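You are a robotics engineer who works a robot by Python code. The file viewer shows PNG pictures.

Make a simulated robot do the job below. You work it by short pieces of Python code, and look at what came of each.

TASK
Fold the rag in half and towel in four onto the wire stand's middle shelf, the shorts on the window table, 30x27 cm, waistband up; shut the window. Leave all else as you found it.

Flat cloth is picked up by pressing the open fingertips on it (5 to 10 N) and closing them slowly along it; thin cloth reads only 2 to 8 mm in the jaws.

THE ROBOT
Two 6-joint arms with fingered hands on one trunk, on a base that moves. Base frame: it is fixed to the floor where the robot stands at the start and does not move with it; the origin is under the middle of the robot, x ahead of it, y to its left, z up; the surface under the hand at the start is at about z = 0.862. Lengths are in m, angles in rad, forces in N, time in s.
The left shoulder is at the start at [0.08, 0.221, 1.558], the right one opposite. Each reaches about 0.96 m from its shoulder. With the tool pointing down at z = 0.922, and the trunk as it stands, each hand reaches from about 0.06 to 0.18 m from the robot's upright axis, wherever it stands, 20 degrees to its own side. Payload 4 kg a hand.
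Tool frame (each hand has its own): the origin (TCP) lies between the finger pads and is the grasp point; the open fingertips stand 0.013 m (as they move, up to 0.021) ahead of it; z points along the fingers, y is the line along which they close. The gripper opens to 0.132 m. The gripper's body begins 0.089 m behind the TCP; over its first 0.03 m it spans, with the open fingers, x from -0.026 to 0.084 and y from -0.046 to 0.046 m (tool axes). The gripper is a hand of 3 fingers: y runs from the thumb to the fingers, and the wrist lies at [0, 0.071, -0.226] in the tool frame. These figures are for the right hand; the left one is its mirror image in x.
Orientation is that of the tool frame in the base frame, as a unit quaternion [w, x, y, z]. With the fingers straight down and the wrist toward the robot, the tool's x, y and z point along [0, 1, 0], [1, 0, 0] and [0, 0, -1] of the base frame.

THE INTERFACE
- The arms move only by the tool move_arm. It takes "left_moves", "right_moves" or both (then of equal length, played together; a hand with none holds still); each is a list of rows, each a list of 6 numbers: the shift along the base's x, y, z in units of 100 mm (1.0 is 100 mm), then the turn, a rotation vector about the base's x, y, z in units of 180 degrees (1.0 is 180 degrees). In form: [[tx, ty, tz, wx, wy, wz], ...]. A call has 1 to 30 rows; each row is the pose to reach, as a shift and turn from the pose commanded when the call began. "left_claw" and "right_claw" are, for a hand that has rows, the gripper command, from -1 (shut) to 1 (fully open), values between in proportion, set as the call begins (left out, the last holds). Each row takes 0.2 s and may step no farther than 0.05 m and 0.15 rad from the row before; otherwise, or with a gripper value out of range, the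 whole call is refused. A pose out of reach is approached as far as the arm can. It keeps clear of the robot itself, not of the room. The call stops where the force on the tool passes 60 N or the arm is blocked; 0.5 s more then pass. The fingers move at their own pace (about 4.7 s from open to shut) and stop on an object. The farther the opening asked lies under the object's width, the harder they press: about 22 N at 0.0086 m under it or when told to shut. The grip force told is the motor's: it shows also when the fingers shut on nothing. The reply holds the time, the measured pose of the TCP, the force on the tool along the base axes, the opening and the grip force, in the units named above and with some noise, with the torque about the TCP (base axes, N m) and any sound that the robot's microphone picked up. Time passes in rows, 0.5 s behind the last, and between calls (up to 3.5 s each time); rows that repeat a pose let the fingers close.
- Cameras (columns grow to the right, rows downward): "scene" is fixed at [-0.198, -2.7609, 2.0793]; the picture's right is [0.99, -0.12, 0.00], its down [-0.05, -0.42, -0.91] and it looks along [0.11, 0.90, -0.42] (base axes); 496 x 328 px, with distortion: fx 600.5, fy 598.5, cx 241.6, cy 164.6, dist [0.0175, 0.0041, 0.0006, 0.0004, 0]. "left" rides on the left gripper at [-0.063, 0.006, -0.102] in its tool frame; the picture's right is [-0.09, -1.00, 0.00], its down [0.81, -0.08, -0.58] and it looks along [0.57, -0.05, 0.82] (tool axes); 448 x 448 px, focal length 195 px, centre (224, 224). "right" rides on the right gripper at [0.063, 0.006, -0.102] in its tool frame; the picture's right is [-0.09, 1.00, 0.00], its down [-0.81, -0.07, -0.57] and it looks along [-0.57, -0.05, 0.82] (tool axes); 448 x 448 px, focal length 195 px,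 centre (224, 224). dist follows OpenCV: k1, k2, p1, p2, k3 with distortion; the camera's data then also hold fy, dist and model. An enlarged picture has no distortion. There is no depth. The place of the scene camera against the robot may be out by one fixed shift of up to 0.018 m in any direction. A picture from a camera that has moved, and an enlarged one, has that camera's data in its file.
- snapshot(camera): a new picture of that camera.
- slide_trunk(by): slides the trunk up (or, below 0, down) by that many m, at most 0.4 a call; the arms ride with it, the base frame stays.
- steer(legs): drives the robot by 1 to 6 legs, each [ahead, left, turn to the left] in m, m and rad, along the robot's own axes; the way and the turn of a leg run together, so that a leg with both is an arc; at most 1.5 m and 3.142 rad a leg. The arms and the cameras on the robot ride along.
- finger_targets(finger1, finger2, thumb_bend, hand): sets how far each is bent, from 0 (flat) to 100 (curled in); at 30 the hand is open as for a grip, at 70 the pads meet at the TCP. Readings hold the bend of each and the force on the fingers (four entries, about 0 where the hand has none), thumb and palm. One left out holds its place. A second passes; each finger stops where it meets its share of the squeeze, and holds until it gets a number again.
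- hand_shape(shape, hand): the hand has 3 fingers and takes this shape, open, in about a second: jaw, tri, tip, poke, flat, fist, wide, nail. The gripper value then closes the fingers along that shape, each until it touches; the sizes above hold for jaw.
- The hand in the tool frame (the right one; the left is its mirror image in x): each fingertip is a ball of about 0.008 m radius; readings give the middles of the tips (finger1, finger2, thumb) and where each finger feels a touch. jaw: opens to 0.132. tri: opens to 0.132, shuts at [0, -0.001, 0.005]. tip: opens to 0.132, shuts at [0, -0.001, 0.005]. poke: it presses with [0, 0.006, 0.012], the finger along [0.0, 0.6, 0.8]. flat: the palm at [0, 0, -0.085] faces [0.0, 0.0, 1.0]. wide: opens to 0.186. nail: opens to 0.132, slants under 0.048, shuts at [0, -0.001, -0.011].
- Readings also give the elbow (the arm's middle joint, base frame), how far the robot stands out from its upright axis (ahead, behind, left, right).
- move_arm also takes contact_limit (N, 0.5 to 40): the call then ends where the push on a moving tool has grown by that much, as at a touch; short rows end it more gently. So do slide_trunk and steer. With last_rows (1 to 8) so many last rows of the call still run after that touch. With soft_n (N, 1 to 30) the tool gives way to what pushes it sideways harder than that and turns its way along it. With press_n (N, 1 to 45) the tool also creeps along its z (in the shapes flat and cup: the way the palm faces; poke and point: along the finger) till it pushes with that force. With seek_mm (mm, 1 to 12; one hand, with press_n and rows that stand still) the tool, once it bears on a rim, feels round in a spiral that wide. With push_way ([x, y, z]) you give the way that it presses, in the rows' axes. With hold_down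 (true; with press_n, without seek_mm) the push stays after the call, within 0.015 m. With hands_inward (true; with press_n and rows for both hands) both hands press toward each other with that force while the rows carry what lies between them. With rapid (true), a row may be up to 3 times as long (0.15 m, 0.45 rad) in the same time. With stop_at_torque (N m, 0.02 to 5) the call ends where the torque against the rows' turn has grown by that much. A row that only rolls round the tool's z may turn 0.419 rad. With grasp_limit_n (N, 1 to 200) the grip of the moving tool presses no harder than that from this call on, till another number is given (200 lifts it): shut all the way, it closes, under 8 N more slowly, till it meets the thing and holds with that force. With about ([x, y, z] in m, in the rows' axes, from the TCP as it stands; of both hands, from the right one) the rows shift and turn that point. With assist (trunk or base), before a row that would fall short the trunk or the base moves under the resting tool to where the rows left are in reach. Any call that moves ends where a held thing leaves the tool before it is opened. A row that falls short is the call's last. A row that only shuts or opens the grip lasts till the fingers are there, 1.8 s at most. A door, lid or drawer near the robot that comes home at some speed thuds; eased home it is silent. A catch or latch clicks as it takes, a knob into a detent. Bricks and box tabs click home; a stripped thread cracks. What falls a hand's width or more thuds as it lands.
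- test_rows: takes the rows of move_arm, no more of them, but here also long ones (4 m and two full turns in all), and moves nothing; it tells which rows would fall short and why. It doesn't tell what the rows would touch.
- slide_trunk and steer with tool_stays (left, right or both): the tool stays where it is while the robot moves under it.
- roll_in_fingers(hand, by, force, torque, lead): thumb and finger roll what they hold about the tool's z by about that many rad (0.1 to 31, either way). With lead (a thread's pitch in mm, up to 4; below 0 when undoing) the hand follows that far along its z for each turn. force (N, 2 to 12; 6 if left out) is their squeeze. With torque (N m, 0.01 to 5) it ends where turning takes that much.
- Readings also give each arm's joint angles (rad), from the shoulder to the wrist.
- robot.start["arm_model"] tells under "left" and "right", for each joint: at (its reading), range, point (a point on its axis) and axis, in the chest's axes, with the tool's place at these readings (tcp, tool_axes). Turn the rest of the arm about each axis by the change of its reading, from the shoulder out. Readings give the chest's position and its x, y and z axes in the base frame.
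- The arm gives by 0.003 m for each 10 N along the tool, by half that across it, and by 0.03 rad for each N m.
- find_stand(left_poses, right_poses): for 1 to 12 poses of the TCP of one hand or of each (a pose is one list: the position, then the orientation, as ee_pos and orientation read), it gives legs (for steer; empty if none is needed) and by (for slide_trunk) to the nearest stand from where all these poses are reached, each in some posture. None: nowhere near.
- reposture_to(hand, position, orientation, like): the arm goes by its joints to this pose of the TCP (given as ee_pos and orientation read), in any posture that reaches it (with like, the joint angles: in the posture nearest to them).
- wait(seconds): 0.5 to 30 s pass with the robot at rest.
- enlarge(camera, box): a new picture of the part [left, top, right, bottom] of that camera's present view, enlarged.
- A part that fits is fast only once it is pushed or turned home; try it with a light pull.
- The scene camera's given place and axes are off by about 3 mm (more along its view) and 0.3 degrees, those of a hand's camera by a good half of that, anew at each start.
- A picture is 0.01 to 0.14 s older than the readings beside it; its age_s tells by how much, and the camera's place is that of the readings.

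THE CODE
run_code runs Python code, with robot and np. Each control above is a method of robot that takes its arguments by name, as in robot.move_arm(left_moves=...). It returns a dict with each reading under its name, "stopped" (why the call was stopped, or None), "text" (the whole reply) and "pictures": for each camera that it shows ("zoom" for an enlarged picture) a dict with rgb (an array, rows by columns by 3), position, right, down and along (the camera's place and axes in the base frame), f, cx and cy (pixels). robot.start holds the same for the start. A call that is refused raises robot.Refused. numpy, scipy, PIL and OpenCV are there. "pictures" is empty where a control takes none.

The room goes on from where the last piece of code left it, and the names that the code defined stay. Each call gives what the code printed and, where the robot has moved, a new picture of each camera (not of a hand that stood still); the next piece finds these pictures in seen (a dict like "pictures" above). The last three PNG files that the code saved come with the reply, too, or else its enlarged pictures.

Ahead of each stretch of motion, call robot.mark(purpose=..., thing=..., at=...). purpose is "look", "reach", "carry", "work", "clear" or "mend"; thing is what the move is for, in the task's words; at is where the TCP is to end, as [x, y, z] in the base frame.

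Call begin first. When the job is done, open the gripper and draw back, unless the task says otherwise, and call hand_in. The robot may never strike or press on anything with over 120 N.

Request:
begin()

```text
The code runs in /workdir/runs/start0.
t: 0.0
left_ee_pos: [0.6, 0.2209, 0.9419]
left_orientation: [0.0, 0.707, 0.707, 0.0]
left_ft_force: [0.0, 0.0, 0.0]
left_torque: [0.0, 0.0, 0.0]
left_opening: 0.1318
left_finger_force: 0.0
left_shape: jaw
left_bend: [30.0, 30.0, 30.0]
left_finger forces: [0.0, 0.0, 0.0, 0.1, 0.0, 0.1]
left_fingertips: [[-0.0121, 0.0738, 0.0048], [0.0121, 0.0739, 0.0058], [-0.0001, -0.0751, 0.0041]]
left_joint angles: [0.0, 0.674, 0.0, 0.656, 0.0, -2.023, 0.0]
left_elbow: [0.344, 0.221, 1.289]
right_ee_pos: [0.6007, -0.2207, 0.9426]
right_orientation: [0.0, 0.707, 0.707, 0.0]
right_ft_force: [0.0, 0.0, 0.0]
right_torque: [0.0, 0.0, 0.0]
right_opening: 0.1318
right_finger_force: 0.1
right_shape: jaw
right_bend: [30.0, 30.0, 30.0]
right_finger forces: [0.0, 0.0, 0.0, 0.0, 0.0, 0.0]
right_fingertips: [[0.0123, 0.0742, 0.0051], [-0.012, 0.0738, 0.0048], [-0.0006, -0.0758, 0.0035]]
right_joint angles: [0.0, 0.677, 0.0, 0.651, 0.0, -2.023, 0.0]
right_elbow: [0.344, -0.221, 1.29]
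trunk travel left (down, up): [-0.811, 0.029]
robot x, y, heading: [-0.0, -0.0012, 0.003]
stands out: [0.73, 0.29, 0.29, 0.29]
chest position: [0.0056, 0.0, 1.5581]
chest axes: [[1.0, 0.0, -0.0036], [0.0, 1.0, 0.0], [0.0036, 0.0, 1.0]]
at 0 s; pictures: scene, right, left
```

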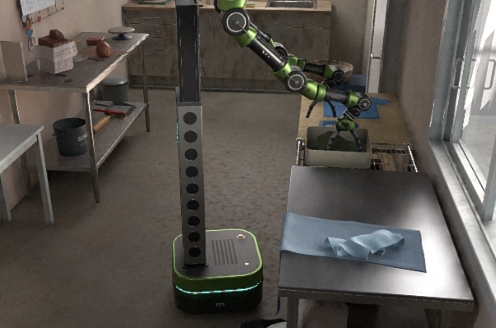

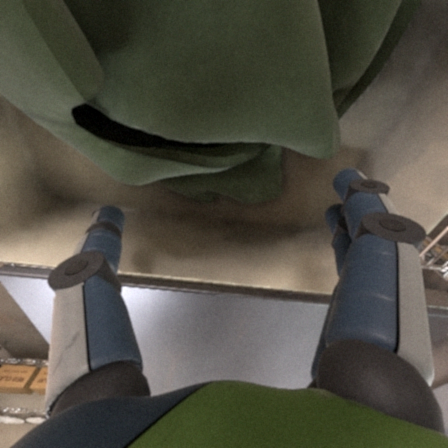

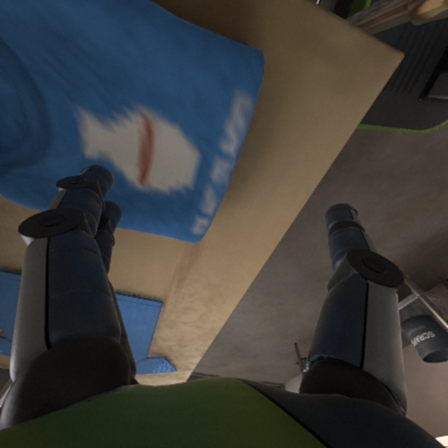

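```python
import numpy as np, cv2
from PIL import Image
print(robot.start.keys())
for k,v in robot.start['pictures'].items():
    print(k, {a:(b if a!='rgb' else b.shape) for a,b in v.items()})
print(robot.start['arm_model'])
def sv(p,name,s=1):
    im=Image.fromarray(p['rgb'] if isinstance(p,dict) else p)
    if s!=1: im=im.resize((int(im.width*s),int(im.height*s)),Image.LANCZOS)
    im.save(name)
sv(robot.start['pictures']['scene'],'a.png',3)
z=robot.enlarge(camera='scene',box=[270,150,496,328])
print({a:(b if a!='rgb' else b.shape) for a,b in z['pictures']['zoom'].items()})
sv(z['pictures']['zoom'],'b.png')
z2=robot.enlarge(camera='scene',box=[280,40,440,190])
sv(z2['pictures']['zoom'],'c.png')
```

```text
dict_keys(['stopped', 'text', 't', 'left_ee_pos', 'left_orientation', 'left_ft_force', 'left_torque', 'left_opening', 'left_finger_force', 'left_shape', 'left_bend', 'left_finger forces', 'left_fingertips', 'left_joint angles', 'left_elbow', 'right_ee_pos', 'right_orientation', 'right_ft_force', 'right_torque', 'right_opening', 'right_finger_force', 'right_shape', 'right_bend', 'right_finger forces', 'right_fingertips', 'right_joint angles', 'right_elbow', 'trunk travel left (down, up)', 'robot x, y, heading', 'stands out', 'chest position', 'chest axes', 'pictures', 'arm_model'])
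scene {'position': array([-0.198 , -2.7609,  2.0793]), 'right': array([ 0.9928, -0.12  ,  0.    ]), 'down': array([-0.0509, -0.4208, -0.9057]), 'along': array([ 0.1087,  0.8992, -0.4239]), 'f': 600.5, 'cx': 241.6, 'cy': 164.6, 'fy': 598.5, 'dist': array([0.0175, 0.0041, 0.0006, 0.0004, 0.    ]), 'model': 'radial', 'age_s': 0.074, 'rgb': (328, 496, 3)}
right {'position': array([ 0.6061, -0.1578,  1.045 ]), 'right': array([ 0.9956, -0.0933, -0.0022]), 'down': array([-0.075 , -0.8146,  0.5752]), 'along': array([-0.0554, -0.5726, -0.818 ]), 'f': 194.8, 'cx': 224.0, 'cy': 224.0, 'age_s': 0.044, 'rgb': (448, 448, 3)}
left {'position': array([0.6052, 0.158 , 1.0451]), 'right': array([-0.9958, -0.0915,  0.0011]), 'down': array([-0.0742,  0.8146,  0.5752]), 'along': array([-0.0536,  0.5727, -0.818 ]), 'f': 194.8, 'cx': 224.0, 'cy': 224.0, 'age_s': 0.048, 'rgb': (448, 448, 3)}
{'left': {'at': [0.0, 0.67352, 0.0, 0.65555, -0.00052, -2.02353, -0.00017], 'range': [[-1.8675, 1.8675], [-1.15192, 2.16421], [0.0, 0.0], [0.03491, 2.56563], [-2.86234, 2.86234], [-2.00713, 2.00713], [-3.00197, 3.00197]], 'point': [[0.074, 0.2209, 0.104], [0.0744, 0.2209, 0.0004], [0.1449, 0.2209, -0.0873], [0.3389, 0.2208, -0.2681], [0.4363, 0.2208, -0.3308], [0.6623, 0.2208, -0.3857], [0.6177, 0.2208, -0.4396]], 'axis': [[-0.0036, 0.0, 1.0], [-0.0001, -1.0, 0.0], [0.0, 0.0, 0.0], [-0.0001, -1.0, 0.0], [-0.9718, 0.0001, 0.236], [-0.0002, -1.0, -0.0004], [0.6372, -0.0004, 0.7707]], 'slides': [False, False, False, False, False, False, False], 'tcp': [0.5933, 0.2209, -0.6118], 'tool_axes': [[0.0002, 1.0, 0.0004], [1.0, -0.0002, 0.0072], [0.0072, 0.0004, -1.0]]}, 'right': {'at': [-0.00017, 0.67701, 0.0, 0.65118, 0.0, -2.02353, -0.00052], 'range': [[-1.8675, 1.8675], [-1.15192, 2.16421], [0.0, 0.0], [0.03491, 2.56563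], [-2.86234, 2.86234], [-2.00713, 2.00713], [-3.00197, 3.00197]], 'point': [[0.074, -0.2208, 0.104], [0.0744, -0.2208, 0.0004], [0.1452, -0.2208, -0.087], [0.3399, -0.2208, -0.2672], [0.4372, -0.2208, -0.3299], [0.6632, -0.2207, -0.385], [0.6185, -0.2207, -0.4389]], 'axis': [[0.0036, 0.0, -1.0], [0.0001, -1.0, 0.0], [0.0, 0.0, 0.0], [0.0001, -1.0, 0.0], [0.9715, 0.0001, -0.2368], [0.0001, -1.0, 0.0001], [-0.6379, -0.0001, -0.7701]], 'slides': [False, False, False, False, False, False, False], 'tcp': [0.5939, -0.2207, -0.6111], 'tool_axes': [[-0.0005, 1.0, 0.0003], [1.0, 0.0005, 0.0064], [0.0064, 0.0003, -1.0]]}}
{'position': array([-0.198 , -2.7609,  2.0793]), 'right': array([ 0.9928, -0.12  ,  0.    ]), 'down': array([-0.0509, -0.4208, -0.9057]), 'along': array([ 0.1087,  0.8992, -0.4239]), 'f': 1092.1, 'cx': 30.5, 'cy': 26.6, 'age_s': 0.074, 'rgb': (324, 496, 3)}
at 0 s; pictures: a.png, b.png, c.png
```

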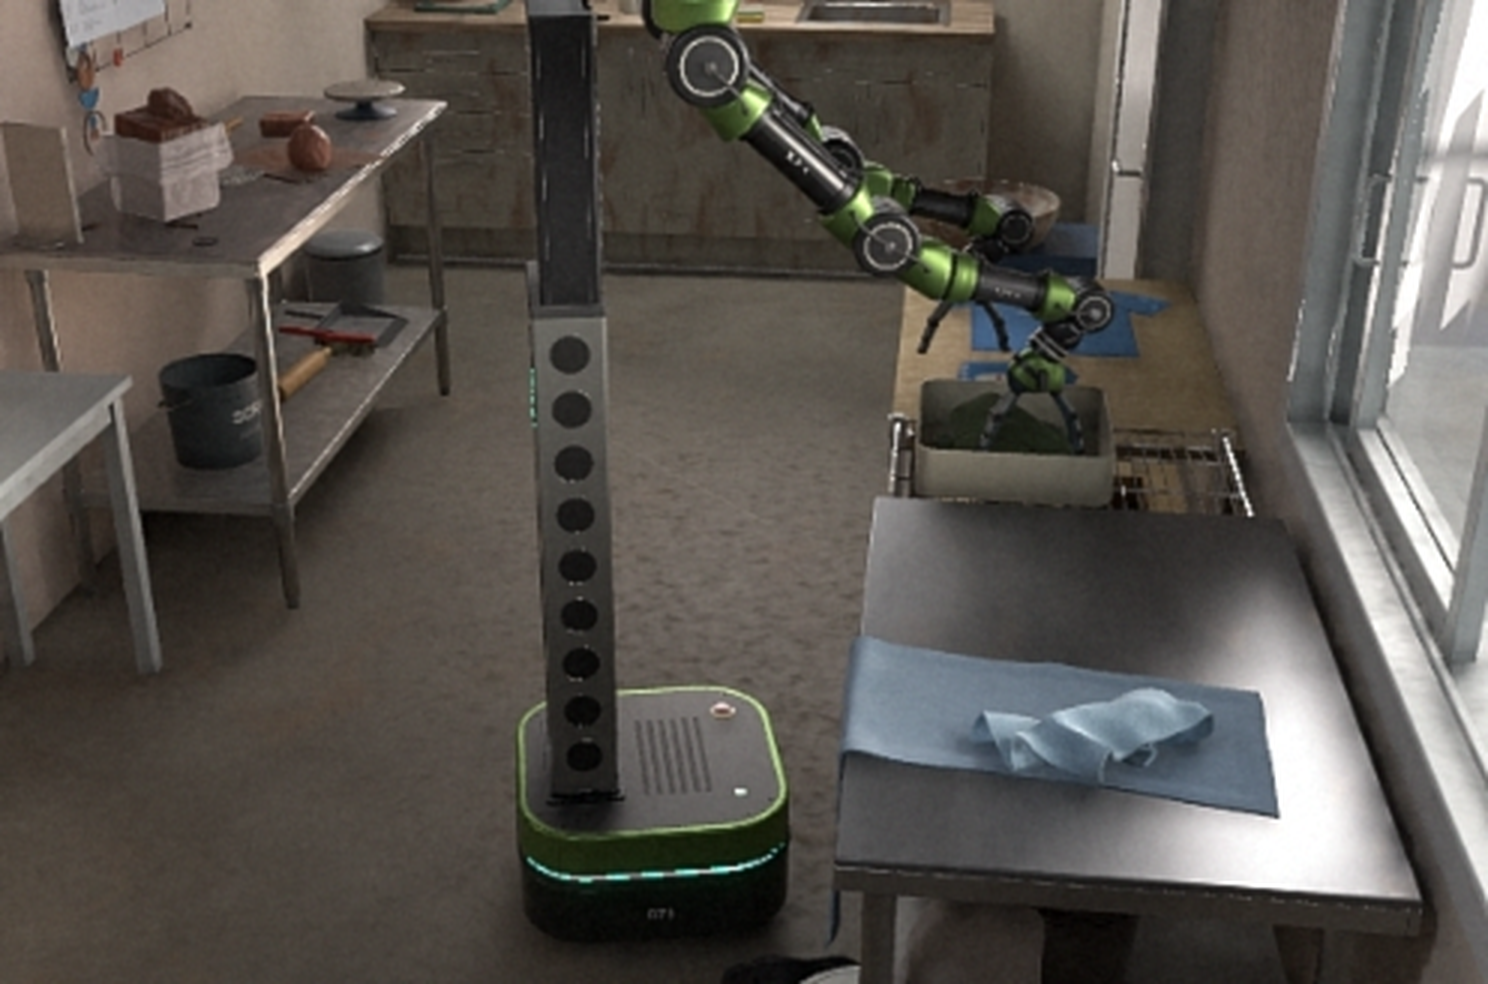

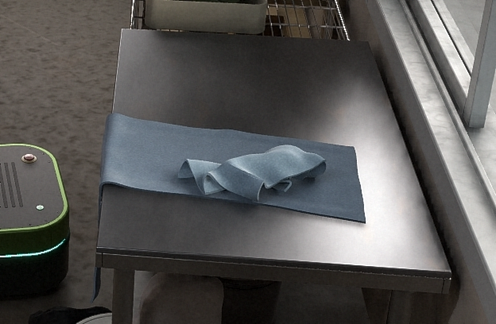

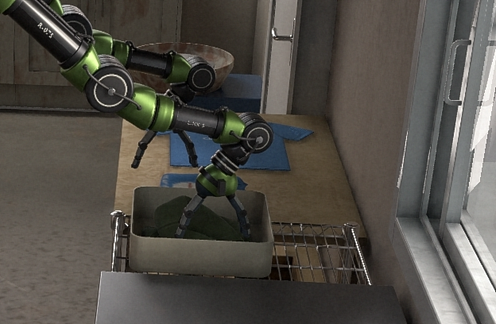

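```python
def zoom(cam,box,name,s=2):
    z=robot.enlarge(camera=cam,box=box)['pictures']['zoom']
    sv(z,name,s); return z
Z={}
Z['rag']=zoom('scene',[315,205,415,272],'a.png')
Z['win']=zoom('scene',[396,0,496,130],'b.png')
Z['win2']=zoom('scene',[396,110,496,260],'c.png')
for k in Z: print(k,Z[k]['rgb'].shape,Z[k]['f'])
```

```text
rag (324, 496, 3) 2898.8
win (324, 496, 3) 1496.9
win2 (324, 496, 3) 1296.6
at 0 s; pictures: a.png, b.png, c.png
```

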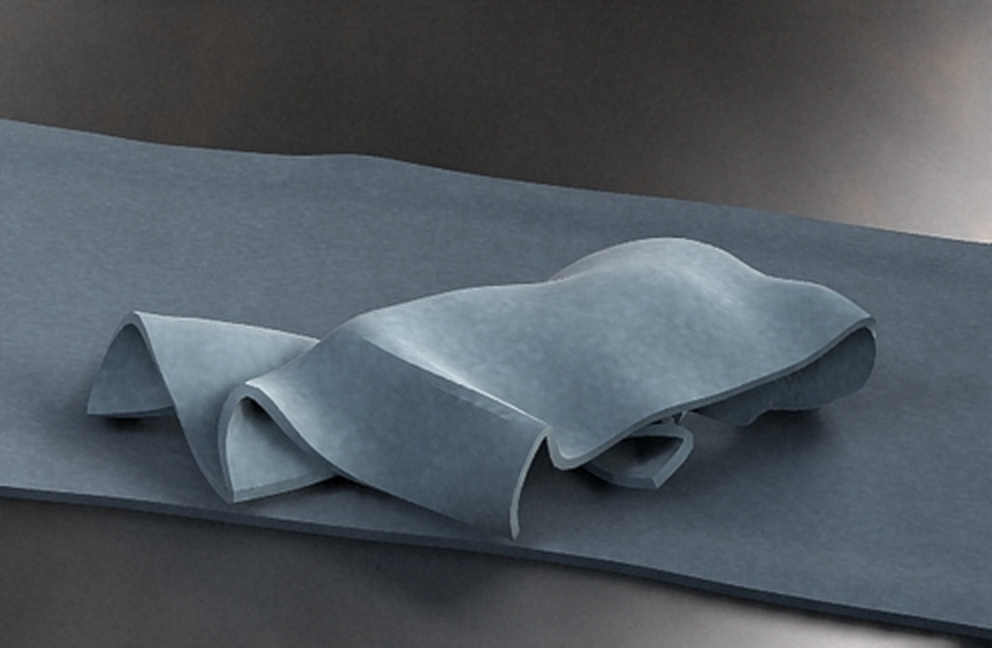

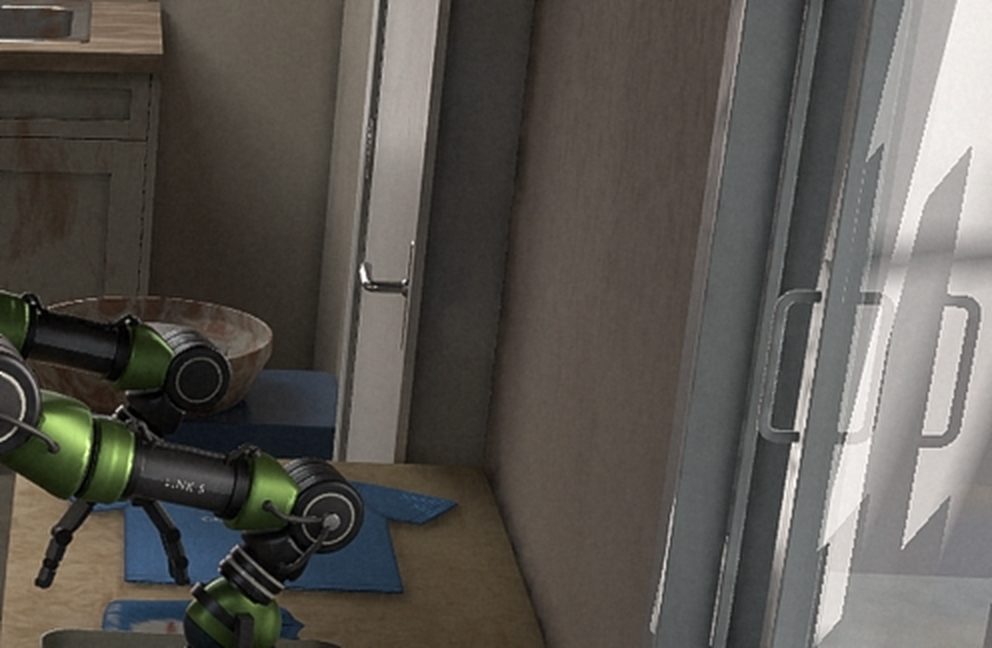

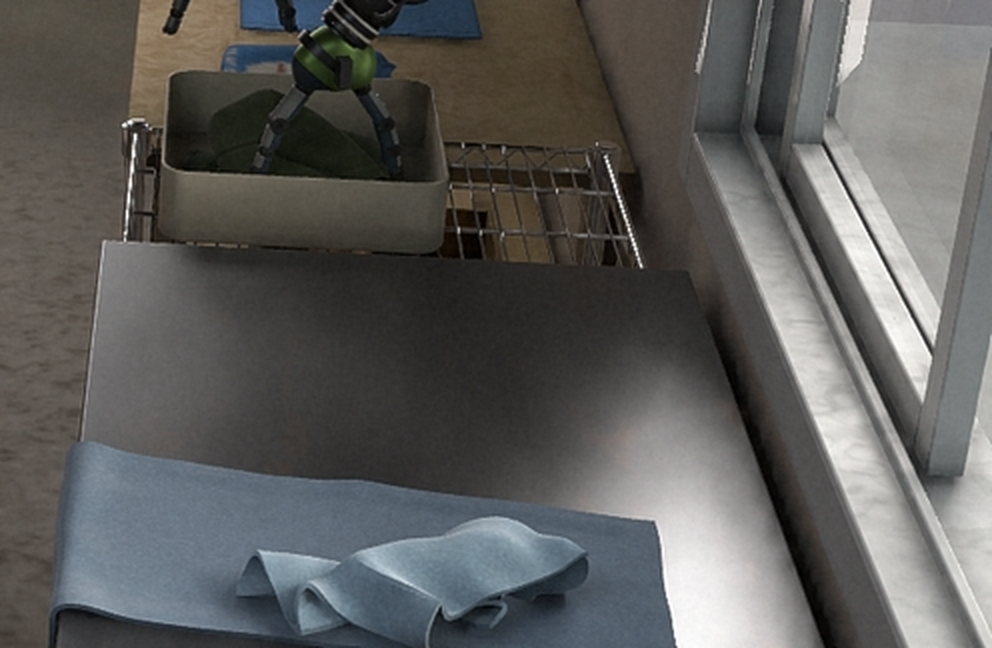

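```python
Z['tub']=zoom('scene',[290,110,420,180],'a.png')
sv(robot.start['pictures']['right'],'b.png',2)
sv(robot.start['pictures']['left'],'c.png',2)
```

```text
at 0 s; pictures: a.png, b.png, c.png
```

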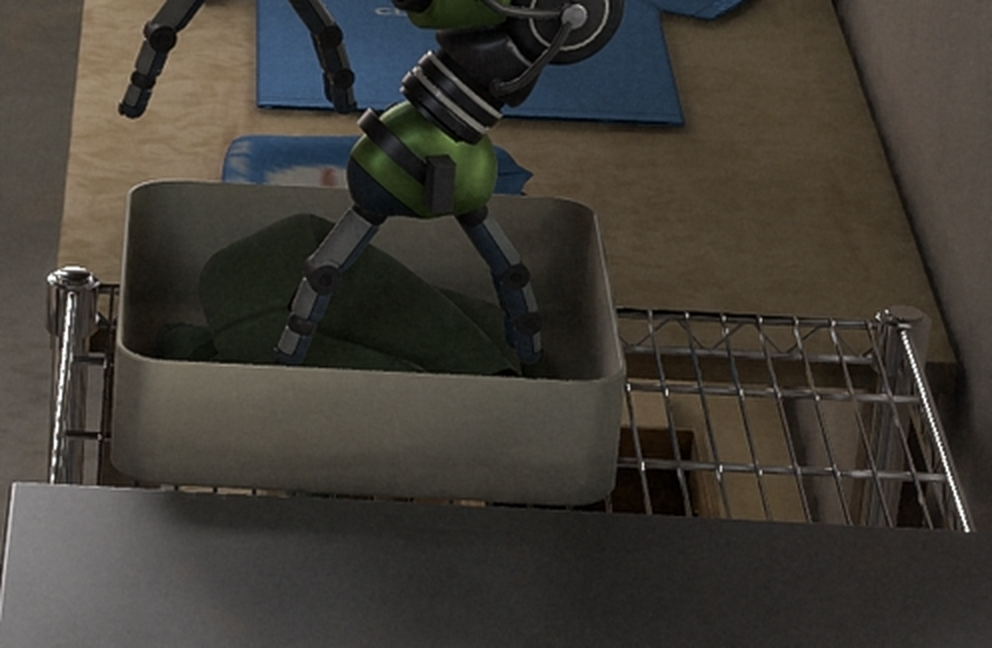

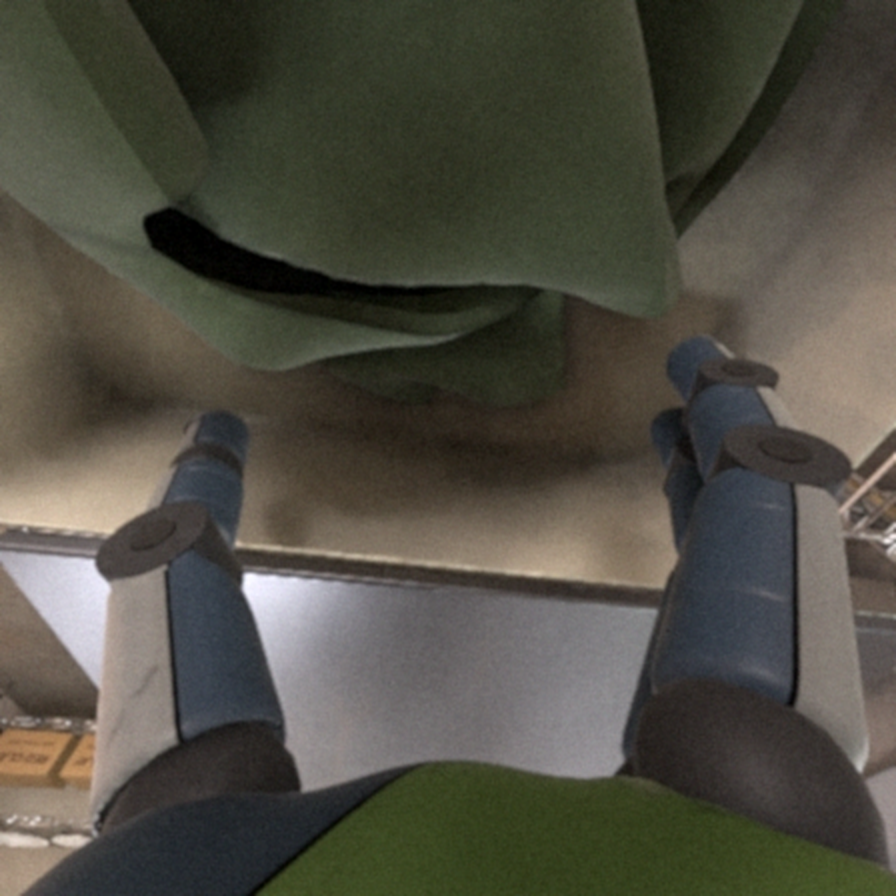

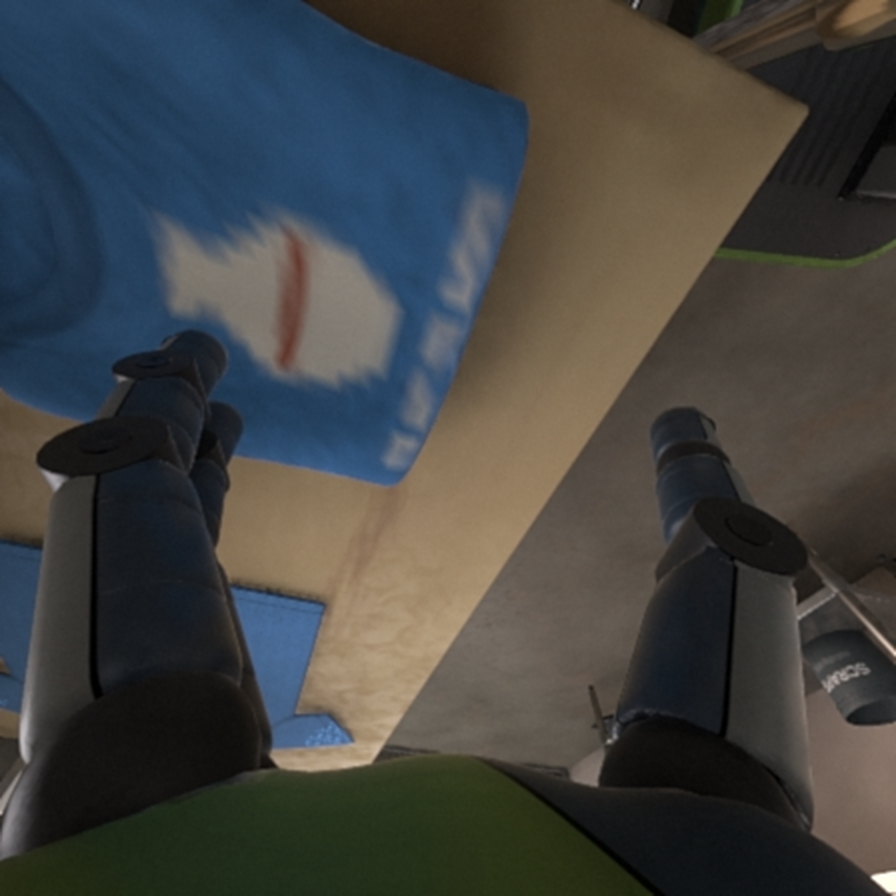

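```python
from scipy.spatial.transform import Rotation as Rot
np.set_printoptions(precision=3,suppress=True,linewidth=160)
def ray(p,u,v):
    f=p['f']; fy=p.get('fy',f)
    x=(u-p['cx'])/f; y=(v-p['cy'])/fy
    if 'dist' in p and p['dist'] is not None:
        K=np.array([[f,0,p['cx']],[0,fy,p['cy']],[0,0,1]])
        x,y=cv2.undistortPoints(np.array([[[u,v]]],float),K,np.array(p['dist'],float))[0,0]
    d=np.array(p['along'])+x*np.array(p['right'])+y*np.array(p['down'])
    return np.array(p['position'],float),d/np.linalg.norm(d)
def hit(p,u,v,z=None,x=None,y=None,s=1):
    if s!=1: u=(u+.5)/s-.5; v=(v+.5)/s-.5
    o,d=ray(p,u,v)
    if z is not None: t=(z-o[2])/d[2]
    elif x is not None: t=(x-o[0])/d[0]
    else: t=(y-o[1])/d[1]
    return o+t*d
def proj(p,P,s=1):
    P=np.atleast_2d(np.array(P,float))-np.array(p['position'])
    c=np.stack([P@np.array(p['right']),P@np.array(p['down']),P@np.array(p['along'])],1)
    x=c[:,0]/c[:,2]; y=c[:,1]/c[:,2]
    if 'dist' in p and p['dist'] is not None:
        k1,k2,p1,p2,k3=p['dist']; r=x*x+y*y; g=1+k1*r+k2*r*r+k3*r**3
        x,y=x*g+2*p1*x*y+p2*(r+2*x*x), y*g+p1*(r+2*y*y)+2*p2*x*y
    uv=np.stack([x*p['f']+p['cx'],y*p.get('fy',p['f'])+p['cy']],1)
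    return (uv+.5)*s-.5
def tri(*obs):
    A=np.zeros((3,3));b=np.zeros(3);R=[]
    for ob in obs:
        p,u,v=ob[:3]; s=ob[3] if len(ob)>3 else 1
        o,d=ray(p,(u+.5)/s-.5,(v+.5)/s-.5); M=np.eye(3)-np.outer(d,d);A+=M;b+=M@o;R.append((o,M))
    P=np.linalg.solve(A,b); return P,[round(float(np.linalg.norm(M@(P-o))),4) for o,M in R]
S0=robot.start['pictures']['scene'];L0=robot.start['pictures']['left'];R0=robot.start['pictures']['right']
for z in (0.862,0.82,0.78,0.74):
    print('z',z)
    for n,(u,v) in dict(tNL=(836,863),tNR=(1420,901),tFL=(875,498),tFR=(1283,519),towFL=(862,638),towFR=(1260,692),towNR=(1279,817),towNL=(845,752),woodFL=(905,287),woodFR=(1186,280),woodNL=(890,415)).items():
        print(' ',n,hit(S0,u,v,z=z,s=3))
print(hit(L0,807,108,z=.862,s=2),hit(L0,375,762,z=.862,s=2))
print('floor hits',hit(S0,865,984,z=0,s=3),hit(S0,520,900,z=0,s=3),hit(S0,787,890,z=0,s=3))
print('hand in scene',proj(S0,[[.6007+.074,-.2207+.012,.9426-.005],[.6007-.075,-.2207,.9426-.005]],3))
```

```text
z 0.862
  tNL [ 0.119 -1.152  0.862]
  tNR [ 0.729 -1.29   0.862]
  tFL [ 0.348 -0.219  0.862]
  tFR [ 0.959 -0.37   0.862]
  towFL [ 0.243 -0.659  0.862]
  towFR [ 0.725 -0.858  0.862]
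  towNR [ 0.64  -1.125  0.862]
  towNL [ 0.169 -0.933  0.862]
  woodFL [0.616 0.81  0.862]
  woodFR [1.221 0.783 0.862]
  woodNL [0.441 0.117 0.862]
z 0.82
  tNL [ 0.13  -1.096  0.82 ]
  tNR [ 0.761 -1.24   0.82 ]
  tFL [ 0.367 -0.131  0.82 ]
  tFR [ 0.999 -0.287  0.82 ]
  towFL [ 0.258 -0.587  0.82 ]
  towFR [ 0.757 -0.793  0.82 ]
  towNR [ 0.669 -1.069  0.82 ]
  towNL [ 0.182 -0.87   0.82 ]
  woodFL [0.644 0.933 0.82 ]
  woodFR [1.27  0.905 0.82 ]
  woodNL [0.463 0.216 0.82 ]
z 0.78
  tNL [ 0.141 -1.043  0.78 ]
  tNR [ 0.791 -1.191  0.78 ]
  tFL [ 0.385 -0.048  0.78 ]
  tFR [ 1.037 -0.209  0.78 ]
  towFL [ 0.273 -0.517  0.78 ]
  towFR [ 0.788 -0.73   0.78 ]
  towNR [ 0.697 -1.015  0.78 ]
  towNL [ 0.194 -0.81   0.78 ]
  woodFL [0.671 1.05  0.78 ]
  woodFR [1.317 1.021 0.78 ]
  woodNL [0.484 0.311 0.78 ]
z 0.74
  tNL [ 0.151 -0.99   0.74 ]
  tNR [ 0.822 -1.143  0.74 ]
  tFL [0.403 0.036 0.74 ]
  tFR [ 1.075 -0.13   0.74 ]
  towFL [ 0.287 -0.448  0.74 ]
  towFR [ 0.818 -0.668  0.74 ]
  towNR [ 0.725 -0.962  0.74 ]
  towNL [ 0.206 -0.75   0.74 ]
  woodFL [0.697 1.167 0.74 ]
  woodFR [1.363 1.138 0.74 ]
  woodNL [0.505 0.405 0.74 ]
[0.48  0.127 0.862] [0.644 0.8   0.862]
floor hits [ 0.334 -0.355  0.   ] [-0.251 -0.052  0.   ] [ 0.24  -0.082  0.   ]
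hand in scene [[1077.258  442.099]
 [ 987.714  449.571]]
at 0 s; pictures: none, as the robot has not moved
```

```python
Z['r1']=zoom('right',[0,250,120,448],'a.png')
Z['r2']=zoom('right',[330,180,448,400],'b.png')
Z['s1']=zoom('scene',[240,240,400,328],'c.png')
th=-0.24
U=np.array([np.cos(th),np.sin(th),0]);V=np.array([-np.sin(th),np.cos(th),0]);W=np.array([0,0,1.])
def rm(P): P=np.array(P); return np.stack([P@U,P@V,P@W],-1)
def bs(p): p=np.array(p,float); return p[...,0:1]*U+p[...,1:2]*V+p[...,2:3]*W
for z in (0.92,0.9,0.88,0.862,0.84,0.82,0.80,0.78):
    print(z,rm(hit(S0,836,863,z=z,s=3)),rm(hit(S0,875,498,z=z,s=3)),rm(hit(S0,1420,901,z=z,s=3)),rm(hit(R0,2,558,z=z,s=2)),rm(hit(R0,100,685,z=z,s=2)))
```

```text
0.92 [ 0.393 -1.168  0.92 ] [ 0.394 -0.254  0.92 ] [ 0.989 -1.159  0.92 ] [ 0.432 -0.194  0.92 ] [ 0.431 -0.328  0.92 ]
0.9 [ 0.392 -1.141  0.9  ] [ 0.392 -0.211  0.9  ] [ 0.998 -1.132  0.9  ] [ 0.401 -0.223  0.9  ] [ 0.4   -0.379  0.9  ]
0.88 [ 0.391 -1.114  0.88 ] [ 0.391 -0.168  0.88 ] [ 1.007 -1.105  0.88 ] [ 0.369 -0.253  0.88 ] [ 0.368 -0.43   0.88 ]
0.862 [ 0.39  -1.09   0.862] [ 0.39  -0.13   0.862] [ 1.015 -1.08   0.862] [ 0.341 -0.279  0.862] [ 0.34  -0.476  0.862]
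0.84 [ 0.388 -1.061  0.84 ] [ 0.389 -0.083  0.84 ] [ 1.025 -1.05   0.84 ] [ 0.307 -0.311  0.84 ] [ 0.306 -0.532  0.84 ]
0.82 [ 0.387 -1.034  0.82 ] [ 0.387 -0.04   0.82 ] [ 1.034 -1.023  0.82 ] [ 0.276 -0.341  0.82 ] [ 0.275 -0.583  0.82 ]
0.8 [ 0.386 -1.007  0.8  ] [0.386 0.002 0.8  ] [ 1.043 -0.996  0.8  ] [ 0.245 -0.37   0.8  ] [ 0.244 -0.634  0.8  ]
0.78 [ 0.385 -0.98   0.78 ] [0.385 0.045 0.78 ] [ 1.052 -0.969  0.78 ] [ 0.214 -0.4    0.78 ] [ 0.212 -0.685  0.78 ]
at 0 s; pictures: a.png, b.png, c.png
```

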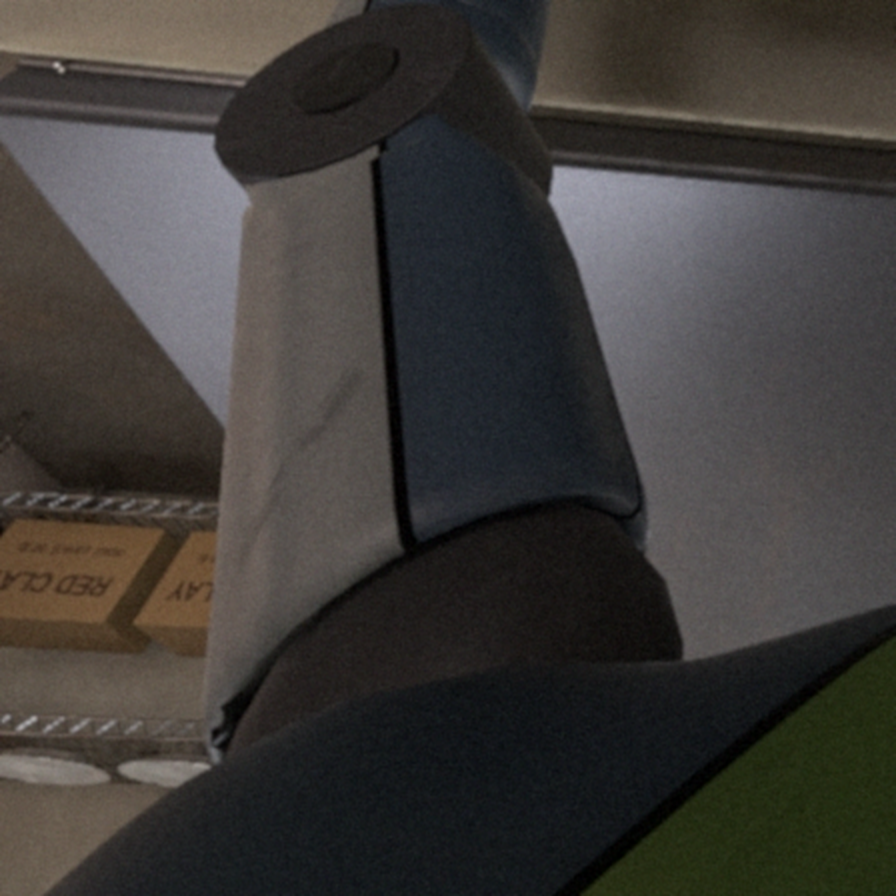

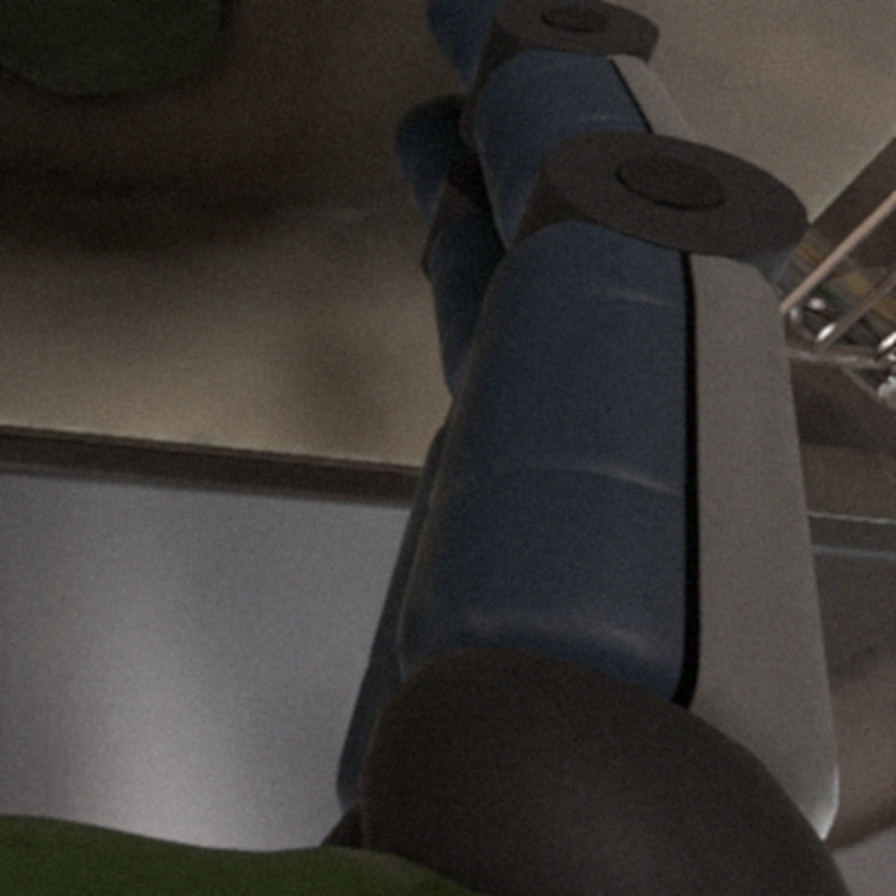

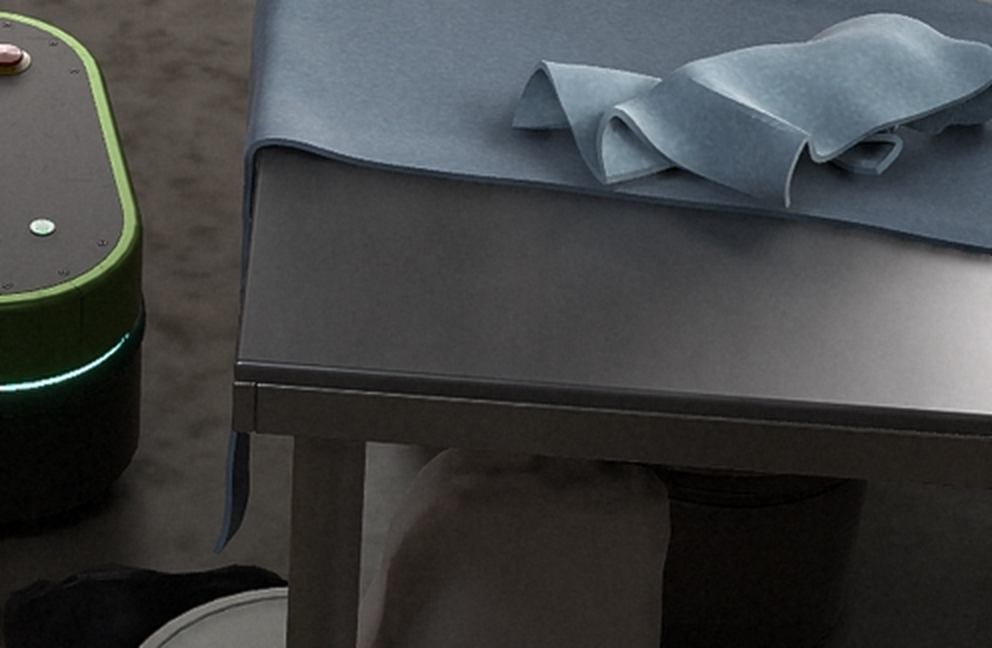

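```python
ZT=0.895
for n,(u,v) in dict(tNL=(836,863),tNR=(1420,901),tFL=(875,498),tFR=(1283,519),towFL=(862,640),towFR=(1260,692),towNR=(1279,817),towNL=(845,754)).items():
    print(n,rm(hit(S0,u,v,z=ZT,s=3)))
def hitr(p,u,v,s=1,U0=None,V0=None):
    o,d=ray(p,(u+.5)/s-.5,(v+.5)/s-.5);o=rm(o);d=rm(d)
    t=(U0-o[0])/d[0] if U0 is not None else (V0-o[1])/d[1]
    return o+t*d
print('hang',hitr(Z['s1'],217,551,2,V0=-0.92),hitr(Z['s1'],217,551,2,V0=-0.88),hitr(Z['s1'],217,551,2,V0=-0.95))
print('rag',[rm(hit(Z['rag'],u,v,z=ZT+.005,s=2)) for u,v in [(88,413),(232,500),(515,540),(655,487),(750,425),(820,408)]])
for z in (0.78,0.8,0.82,0.84,0.86):
    print('stand',z,[rm(hit(Z['tub'],u,v,z=z,s=2)) for u,v in [(72,275),(900,315),(115,470),(610,498)]])
for z in (0.9,0.92,0.94,0.96):
    print('tub',z,[rm(hit(Z['tub'],u,v,z=z,s=2)) for u,v in [(130,185),(595,205),(118,352),(625,378)]], [rm(hit(R0,u,v,z=z,s=2)) for u,v in [(0,527),(650,590),(896,425),(845,475)]])
for U0 in (1.0,1.05,1.1,1.15):
    print('handle',U0,hitr(Z['win'],820,295,2,U0=U0),hitr(Z['win'],797,437,2,U0=U0),'sill',hitr(Z['win2'],695,135,2,U0=U0),'sash near',hitr(Z['win2'],930,472,2,U0=U0))
Z['w3']=zoom('scene',[436,40,496,105],'a.png')
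Z['w4']=zoom('scene',[420,120,496,235],'b.png')
Z['w5']=zoom('scene',[420,210,496,328],'c.png')
```

```text
tNL [ 0.392 -1.135  0.895]
tNR [ 1.    -1.125  0.895]
tFL [ 0.392 -0.201  0.895]
tFR [ 1.004 -0.202  0.895]
towFL [ 0.395 -0.646  0.895]
towFR [ 0.897 -0.717  0.895]
towNR [ 0.878 -0.989  0.895]
towNL [ 0.389 -0.921  0.895]
hang [ 0.373 -0.92   0.603] [ 0.37  -0.88   0.571] [ 0.374 -0.95   0.628]
rag [array([ 0.534, -0.889,  0.9  ]), array([ 0.586, -0.94 ,  0.9  ]), array([ 0.685, -0.954,  0.9  ]), array([ 0.738, -0.914,  0.9  ]), array([ 0.776, -0.868,  0.9  ]), array([ 0.803, -0.853,  0.9  ])]
stand 0.78 [array([0.414, 0.411, 0.78 ]), array([1.009, 0.407, 0.78 ]), array([0.454, 0.074, 0.78 ]), array([0.779, 0.069, 0.78 ])]
stand 0.8 [array([0.415, 0.363, 0.8  ]), array([1.001, 0.359, 0.8  ]), array([0.454, 0.031, 0.8  ]), array([0.774, 0.026, 0.8  ])]
stand 0.82 [array([0.415, 0.315, 0.82 ]), array([0.992, 0.311, 0.82 ]), array([ 0.454, -0.012,  0.82 ]), array([ 0.769, -0.017,  0.82 ])]
stand 0.84 [array([0.416, 0.266, 0.84 ]), array([0.984, 0.262, 0.84 ]), array([ 0.454, -0.055,  0.84 ]), array([ 0.765, -0.06 ,  0.84 ])]
stand 0.86 [array([0.417, 0.218, 0.86 ]), array([0.975, 0.214, 0.86 ]), array([ 0.454, -0.098,  0.86 ]), array([ 0.76 , -0.103,  0.86 ])]
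tub 0.9 [array([0.453, 0.29 , 0.9  ]), array([0.774, 0.291, 0.9  ]), array([ 0.452, -0.004,  0.9  ]), array([ 0.772, -0.007,  0.9  ])] [array([ 0.412, -0.196,  0.9  ]), array([ 0.778, -0.196,  0.9  ]), array([ 0.832, -0.069,  0.9  ]), array([ 0.83 , -0.098,  0.9  ])]
tub 0.92 [array([0.454, 0.239, 0.92 ]), array([0.769, 0.24 , 0.92 ]), array([ 0.452, -0.051,  0.92 ]), array([ 0.767, -0.054,  0.92 ])] [array([ 0.442, -0.17 ,  0.92 ]), array([ 0.757, -0.171,  0.92 ]), array([ 0.803, -0.061,  0.92 ]), array([ 0.802, -0.085,  0.92 ])]
tub 0.94 [array([0.454, 0.188, 0.94 ]), array([0.763, 0.189, 0.94 ]), array([ 0.452, -0.097,  0.94 ]), array([ 0.762, -0.1  ,  0.94 ])] [array([ 0.471, -0.144,  0.94 ]), array([ 0.736, -0.145,  0.94 ]), array([ 0.775, -0.053,  0.94 ]), array([ 0.774, -0.073,  0.94 ])]
tub 0.96 [array([0.454, 0.137, 0.96 ]), array([0.758, 0.137, 0.96 ]), array([ 0.453, -0.143,  0.96 ]), array([ 0.757, -0.146,  0.96 ])] [array([ 0.501, -0.119,  0.96 ]), array([ 0.715, -0.119,  0.96 ]), array([ 0.747, -0.044,  0.96 ]), array([ 0.746, -0.061,  0.96 ])]
handle 1.0 [ 1.    -0.538  1.51 ] [ 1.    -0.537  1.403] sill [ 1.    -0.164  1.034] sash near [ 1.    -1.081  1.162]
handle 1.05 [ 1.05  -0.334  1.457] [ 1.05  -0.333  1.34 ] sill [1.05  0.075 0.936] sash near [ 1.05  -0.927  1.076]
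handle 1.1 [ 1.1   -0.13   1.404] [ 1.1   -0.129  1.277] sill [1.1   0.314 0.839] sash near [ 1.1   -0.774  0.991]
handle 1.15 [1.15  0.075 1.35 ] [1.15  0.076 1.214] sill [1.15  0.553 0.741] sash near [ 1.15  -0.62   0.905]
at 0 s; pictures: a.png, b.png, c.png
```

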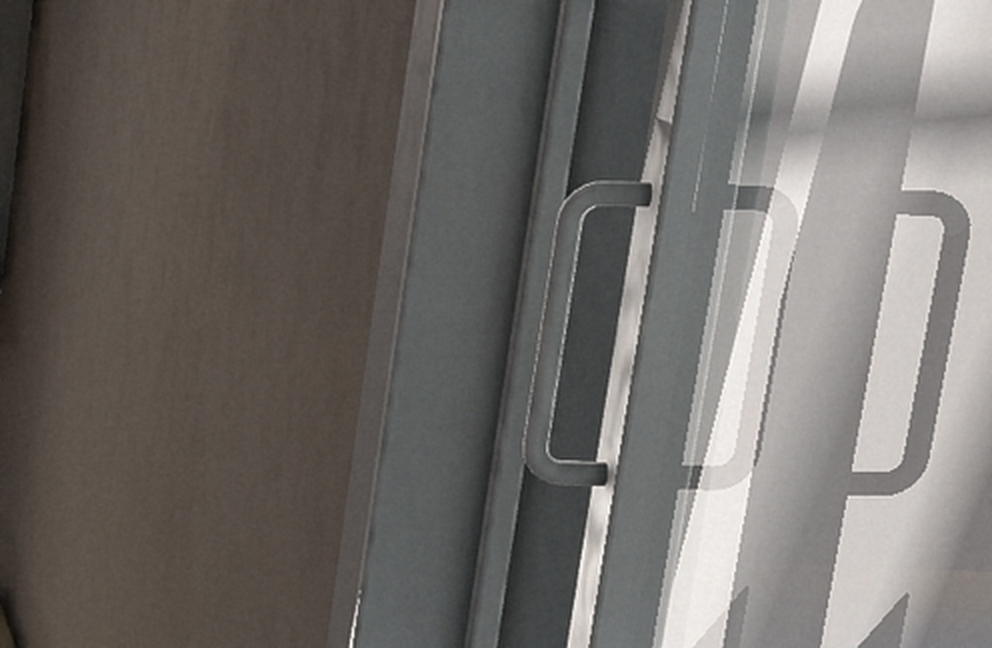

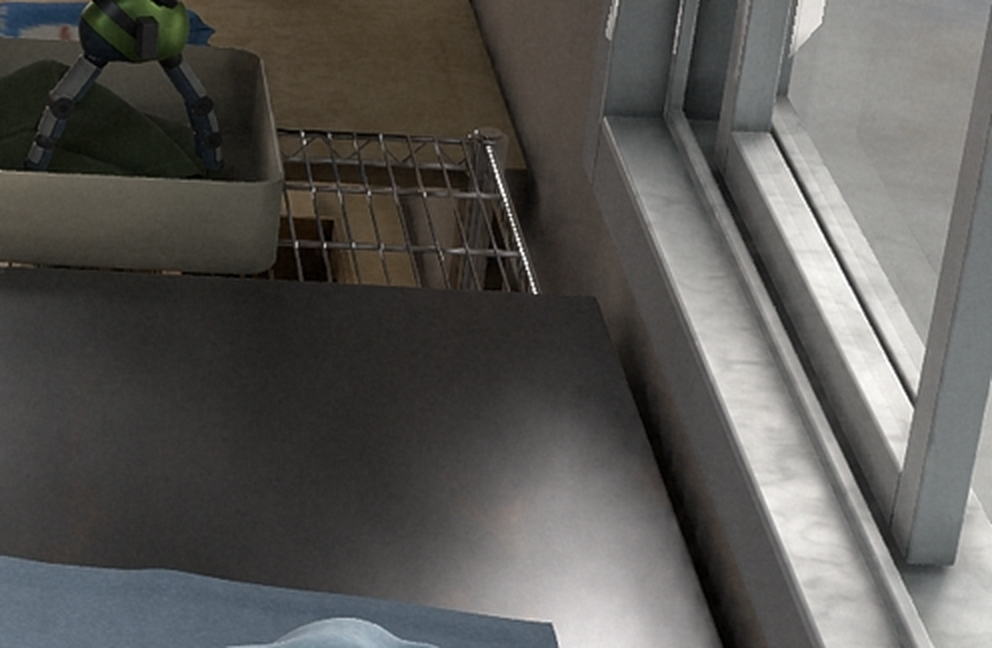

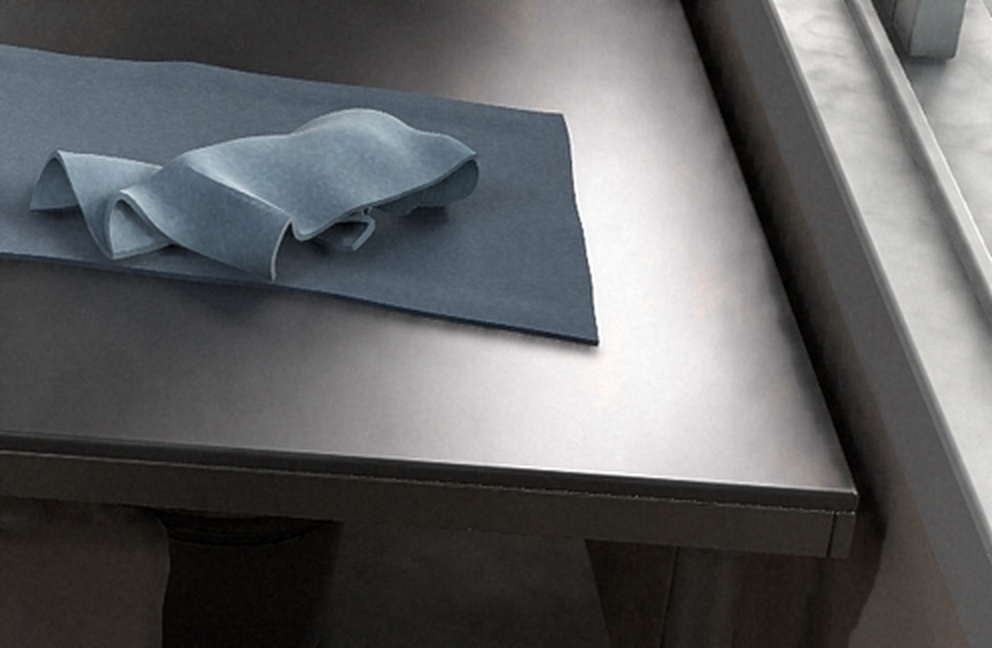

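```python
AM=robot.start['arm_model']
IDX=[0,1,3,4,5,6]
def rotm(a,t):
    K=np.array([[0,-a[2],a[1]],[a[2],0,-a[0]],[-a[1],a[0],0]]);return np.eye(3)+np.sin(t)*K+(1-np.cos(t))*K@K
print(np.array(AM['left']['tool_axes']), Rot.from_quat([.707,.707,0,0]).as_matrix())
def fk(h,q,full=False):
    m=AM[h];R=np.eye(3);t=np.zeros(3);pts=[];axs=[]
    for k,i in enumerate(IDX):
        a=np.array(m['axis'][i]);a=a/np.linalg.norm(a);p=np.array(m['point'][i])
        pts.append(R@p+t);axs.append(R@a)
        Ri=rotm(a,q[k]-m['at'][i]); t=R@(p-Ri@p)+t; R=R@Ri
    P=R@np.array(m['tcp'])+t; T=R@np.array(m['tool_axes']).T
    return (P,T,np.array(pts),np.array(axs)) if full else (P,T)
LIM={h:np.array([AM[h]['range'][i] for i in IDX]) for h in AM}
def ik(h,P,T,q0,it=60,clip=True):
    q=np.array(q0,float)
    for _ in range(it):
        p,t,pts,axs=fk(h,q,True)
        e=np.r_[P-p,0.25*Rot.from_matrix(T@t.T).as_rotvec()]
        if np.linalg.norm(e)<2e-4: break
        J=np.vstack([np.cross(axs,p-pts).T,0.25*axs.T])
        dq=J.T@np.linalg.solve(J@J.T+1e-4*np.eye(6),e)
        dq*=min(1,0.3/max(abs(dq).max(),1e-9)); q=q+dq
        if clip: q=np.clip(q,LIM[h][:,0],LIM[h][:,1])
    return q,np.linalg.norm(e)
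def Tdown(yaw,tilt=0,roll=0):
    # room/chest-frame: yaw = direction of the tool's y (0: fingers ahead); tilt about tool y; roll about tool x
    y=np.array([np.cos(yaw),np.sin(yaw),0]);z=np.array([0,0,-1.]);x=np.cross(y,z)
    T=np.stack([x,y,z],1)
    return T@rotm([0,1,0],tilt)@rotm([1,0,0],roll)
q0={h:np.array(robot.start[h+'_joint angles'])[IDX] for h in AM}
for zc in (1.558,1.40,1.28):
  for yaw in (0,-45,-90,-135):
    s=''
    for yy in (-0.4,-0.2,0,0.15):
        ok=[]
        for xx in np.arange(0.3,1.0,0.04):
            q=q0['right'].copy()
            seed=np.array([0,.6,.6,-0.6*np.sign(yaw)*-1,-1.5,0])
            best=9
            for sd in ([0,.6,.6,0,-1.8,0],[0,.6,.6,.8,-1.4,1.5],[0,.6,.6,-.8,-1.4,-1.5],[0,.6,.6,.8,-1.4,-1.5],[0,.6,.6,-.8,-1.4,1.5]):
                q,e=ik('right',np.array([xx,yy,0.905-zc]),Tdown(np.radians(yaw)),sd,30)
                if e<1e-3: ok.append(round(xx,2));break
        s+=f' y={yy}:{(min(ok),max(ok),len(ok)) if ok else None}'.replace('np.float64','')
    print(zc,yaw,s)
for z in (0.2,0.3,0.4,0.5,0.6):
    print(z,[rm(hit(Z['s1'],u,v,z=z,s=2)) for u,v in [(8,610),(240,568),(140,645),(280,588)]])
```

```text
[[ 0.     1.     0.   ]
 [ 1.    -0.     0.007]
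 [ 0.007  0.    -1.   ]] [[ 0.  1.  0.]
 [ 1.  0.  0.]
 [ 0.  0. -1.]]
1.558 0  y=-0.4:((0.54), (0.54), 1) y=-0.2:((0.58), (0.58), 1) y=0:((0.5), (0.54), 2) y=0.15:((0.3), (0.42), 4)
1.558 -45  y=-0.4:((0.54), (0.54), 1) y=-0.2:((0.46), (0.58), 4) y=0:((0.3), (0.58), 8) y=0.15:((0.3), (0.5), 6)
1.558 -90  y=-0.4:((0.34), (0.58), 7) y=-0.2:((0.3), (0.62), 9) y=0:((0.3), (0.62), 9) y=0.15:((0.3), (0.54), 7)
1.558 -135  y=-0.4:((0.3), (0.62), 9) y=-0.2:((0.3), (0.7), 11) y=0:((0.34), (0.66), 9) y=0.15:((0.3), (0.58), 5)
1.4 0  y=-0.4:None y=-0.2:None y=0:None y=0.15:None
1.4 -45  y=-0.4:None y=-0.2:None y=0:((0.62), (0.66), 2) y=0.15:((0.3), (0.58), 8)
1.4 -90  y=-0.4:((0.62), (0.66), 2) y=-0.2:((0.3), (0.74), 12) y=0:((0.3), (0.7), 11) y=0.15:((0.3), (0.66), 10)
1.4 -135  y=-0.4:((0.3), (0.74), 12) y=-0.2:((0.3), (0.78), 13) y=0:((0.38), (0.74), 10) y=0.15:((0.3), (0.7), 6)
1.28 0  y=-0.4:None y=-0.2:None y=0:None y=0.15:None
1.28 -45  y=-0.4:None y=-0.2:None y=0:((0.7), (0.7), 1) y=0.15:((0.58), (0.62), 2)
1.28 -90  y=-0.4:((0.7), (0.7), 1) y=-0.2:((0.66), (0.74), 3) y=0:((0.3), (0.74), 12) y=0.15:((0.3), (0.7), 11)
1.28 -135  y=-0.4:((0.5), (0.78), 8) y=-0.2:((0.38), (0.82), 12) y=0:((0.42), (0.78), 10) y=0.15:((0.3), (0.74), 7)
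0.2 [array([ 0.196, -0.513,  0.2  ]), array([ 0.366, -0.444,  0.2  ]), array([ 0.298, -0.54 ,  0.2  ]), array([ 0.398, -0.463,  0.2  ])]
0.3 [array([ 0.21 , -0.631,  0.3  ]), array([ 0.372, -0.565,  0.3  ]), array([ 0.307, -0.656,  0.3  ]), array([ 0.402, -0.584,  0.3  ])]
0.4 [array([ 0.224, -0.749,  0.4  ]), array([ 0.377, -0.687,  0.4  ]), array([ 0.316, -0.773,  0.4  ]), array([ 0.405, -0.704,  0.4  ])]
0.5 [array([ 0.238, -0.867,  0.5  ]), array([ 0.382, -0.808,  0.5  ]), array([ 0.324, -0.889,  0.5  ]), array([ 0.409, -0.825,  0.5  ])]
0.6 [array([ 0.253, -0.985,  0.6  ]), array([ 0.387, -0.93 ,  0.6  ]), array([ 0.333, -1.006,  0.6  ]), array([ 0.412, -0.945,  0.6  ])]
at 0 s; pictures: none, as the robot has not moved
```

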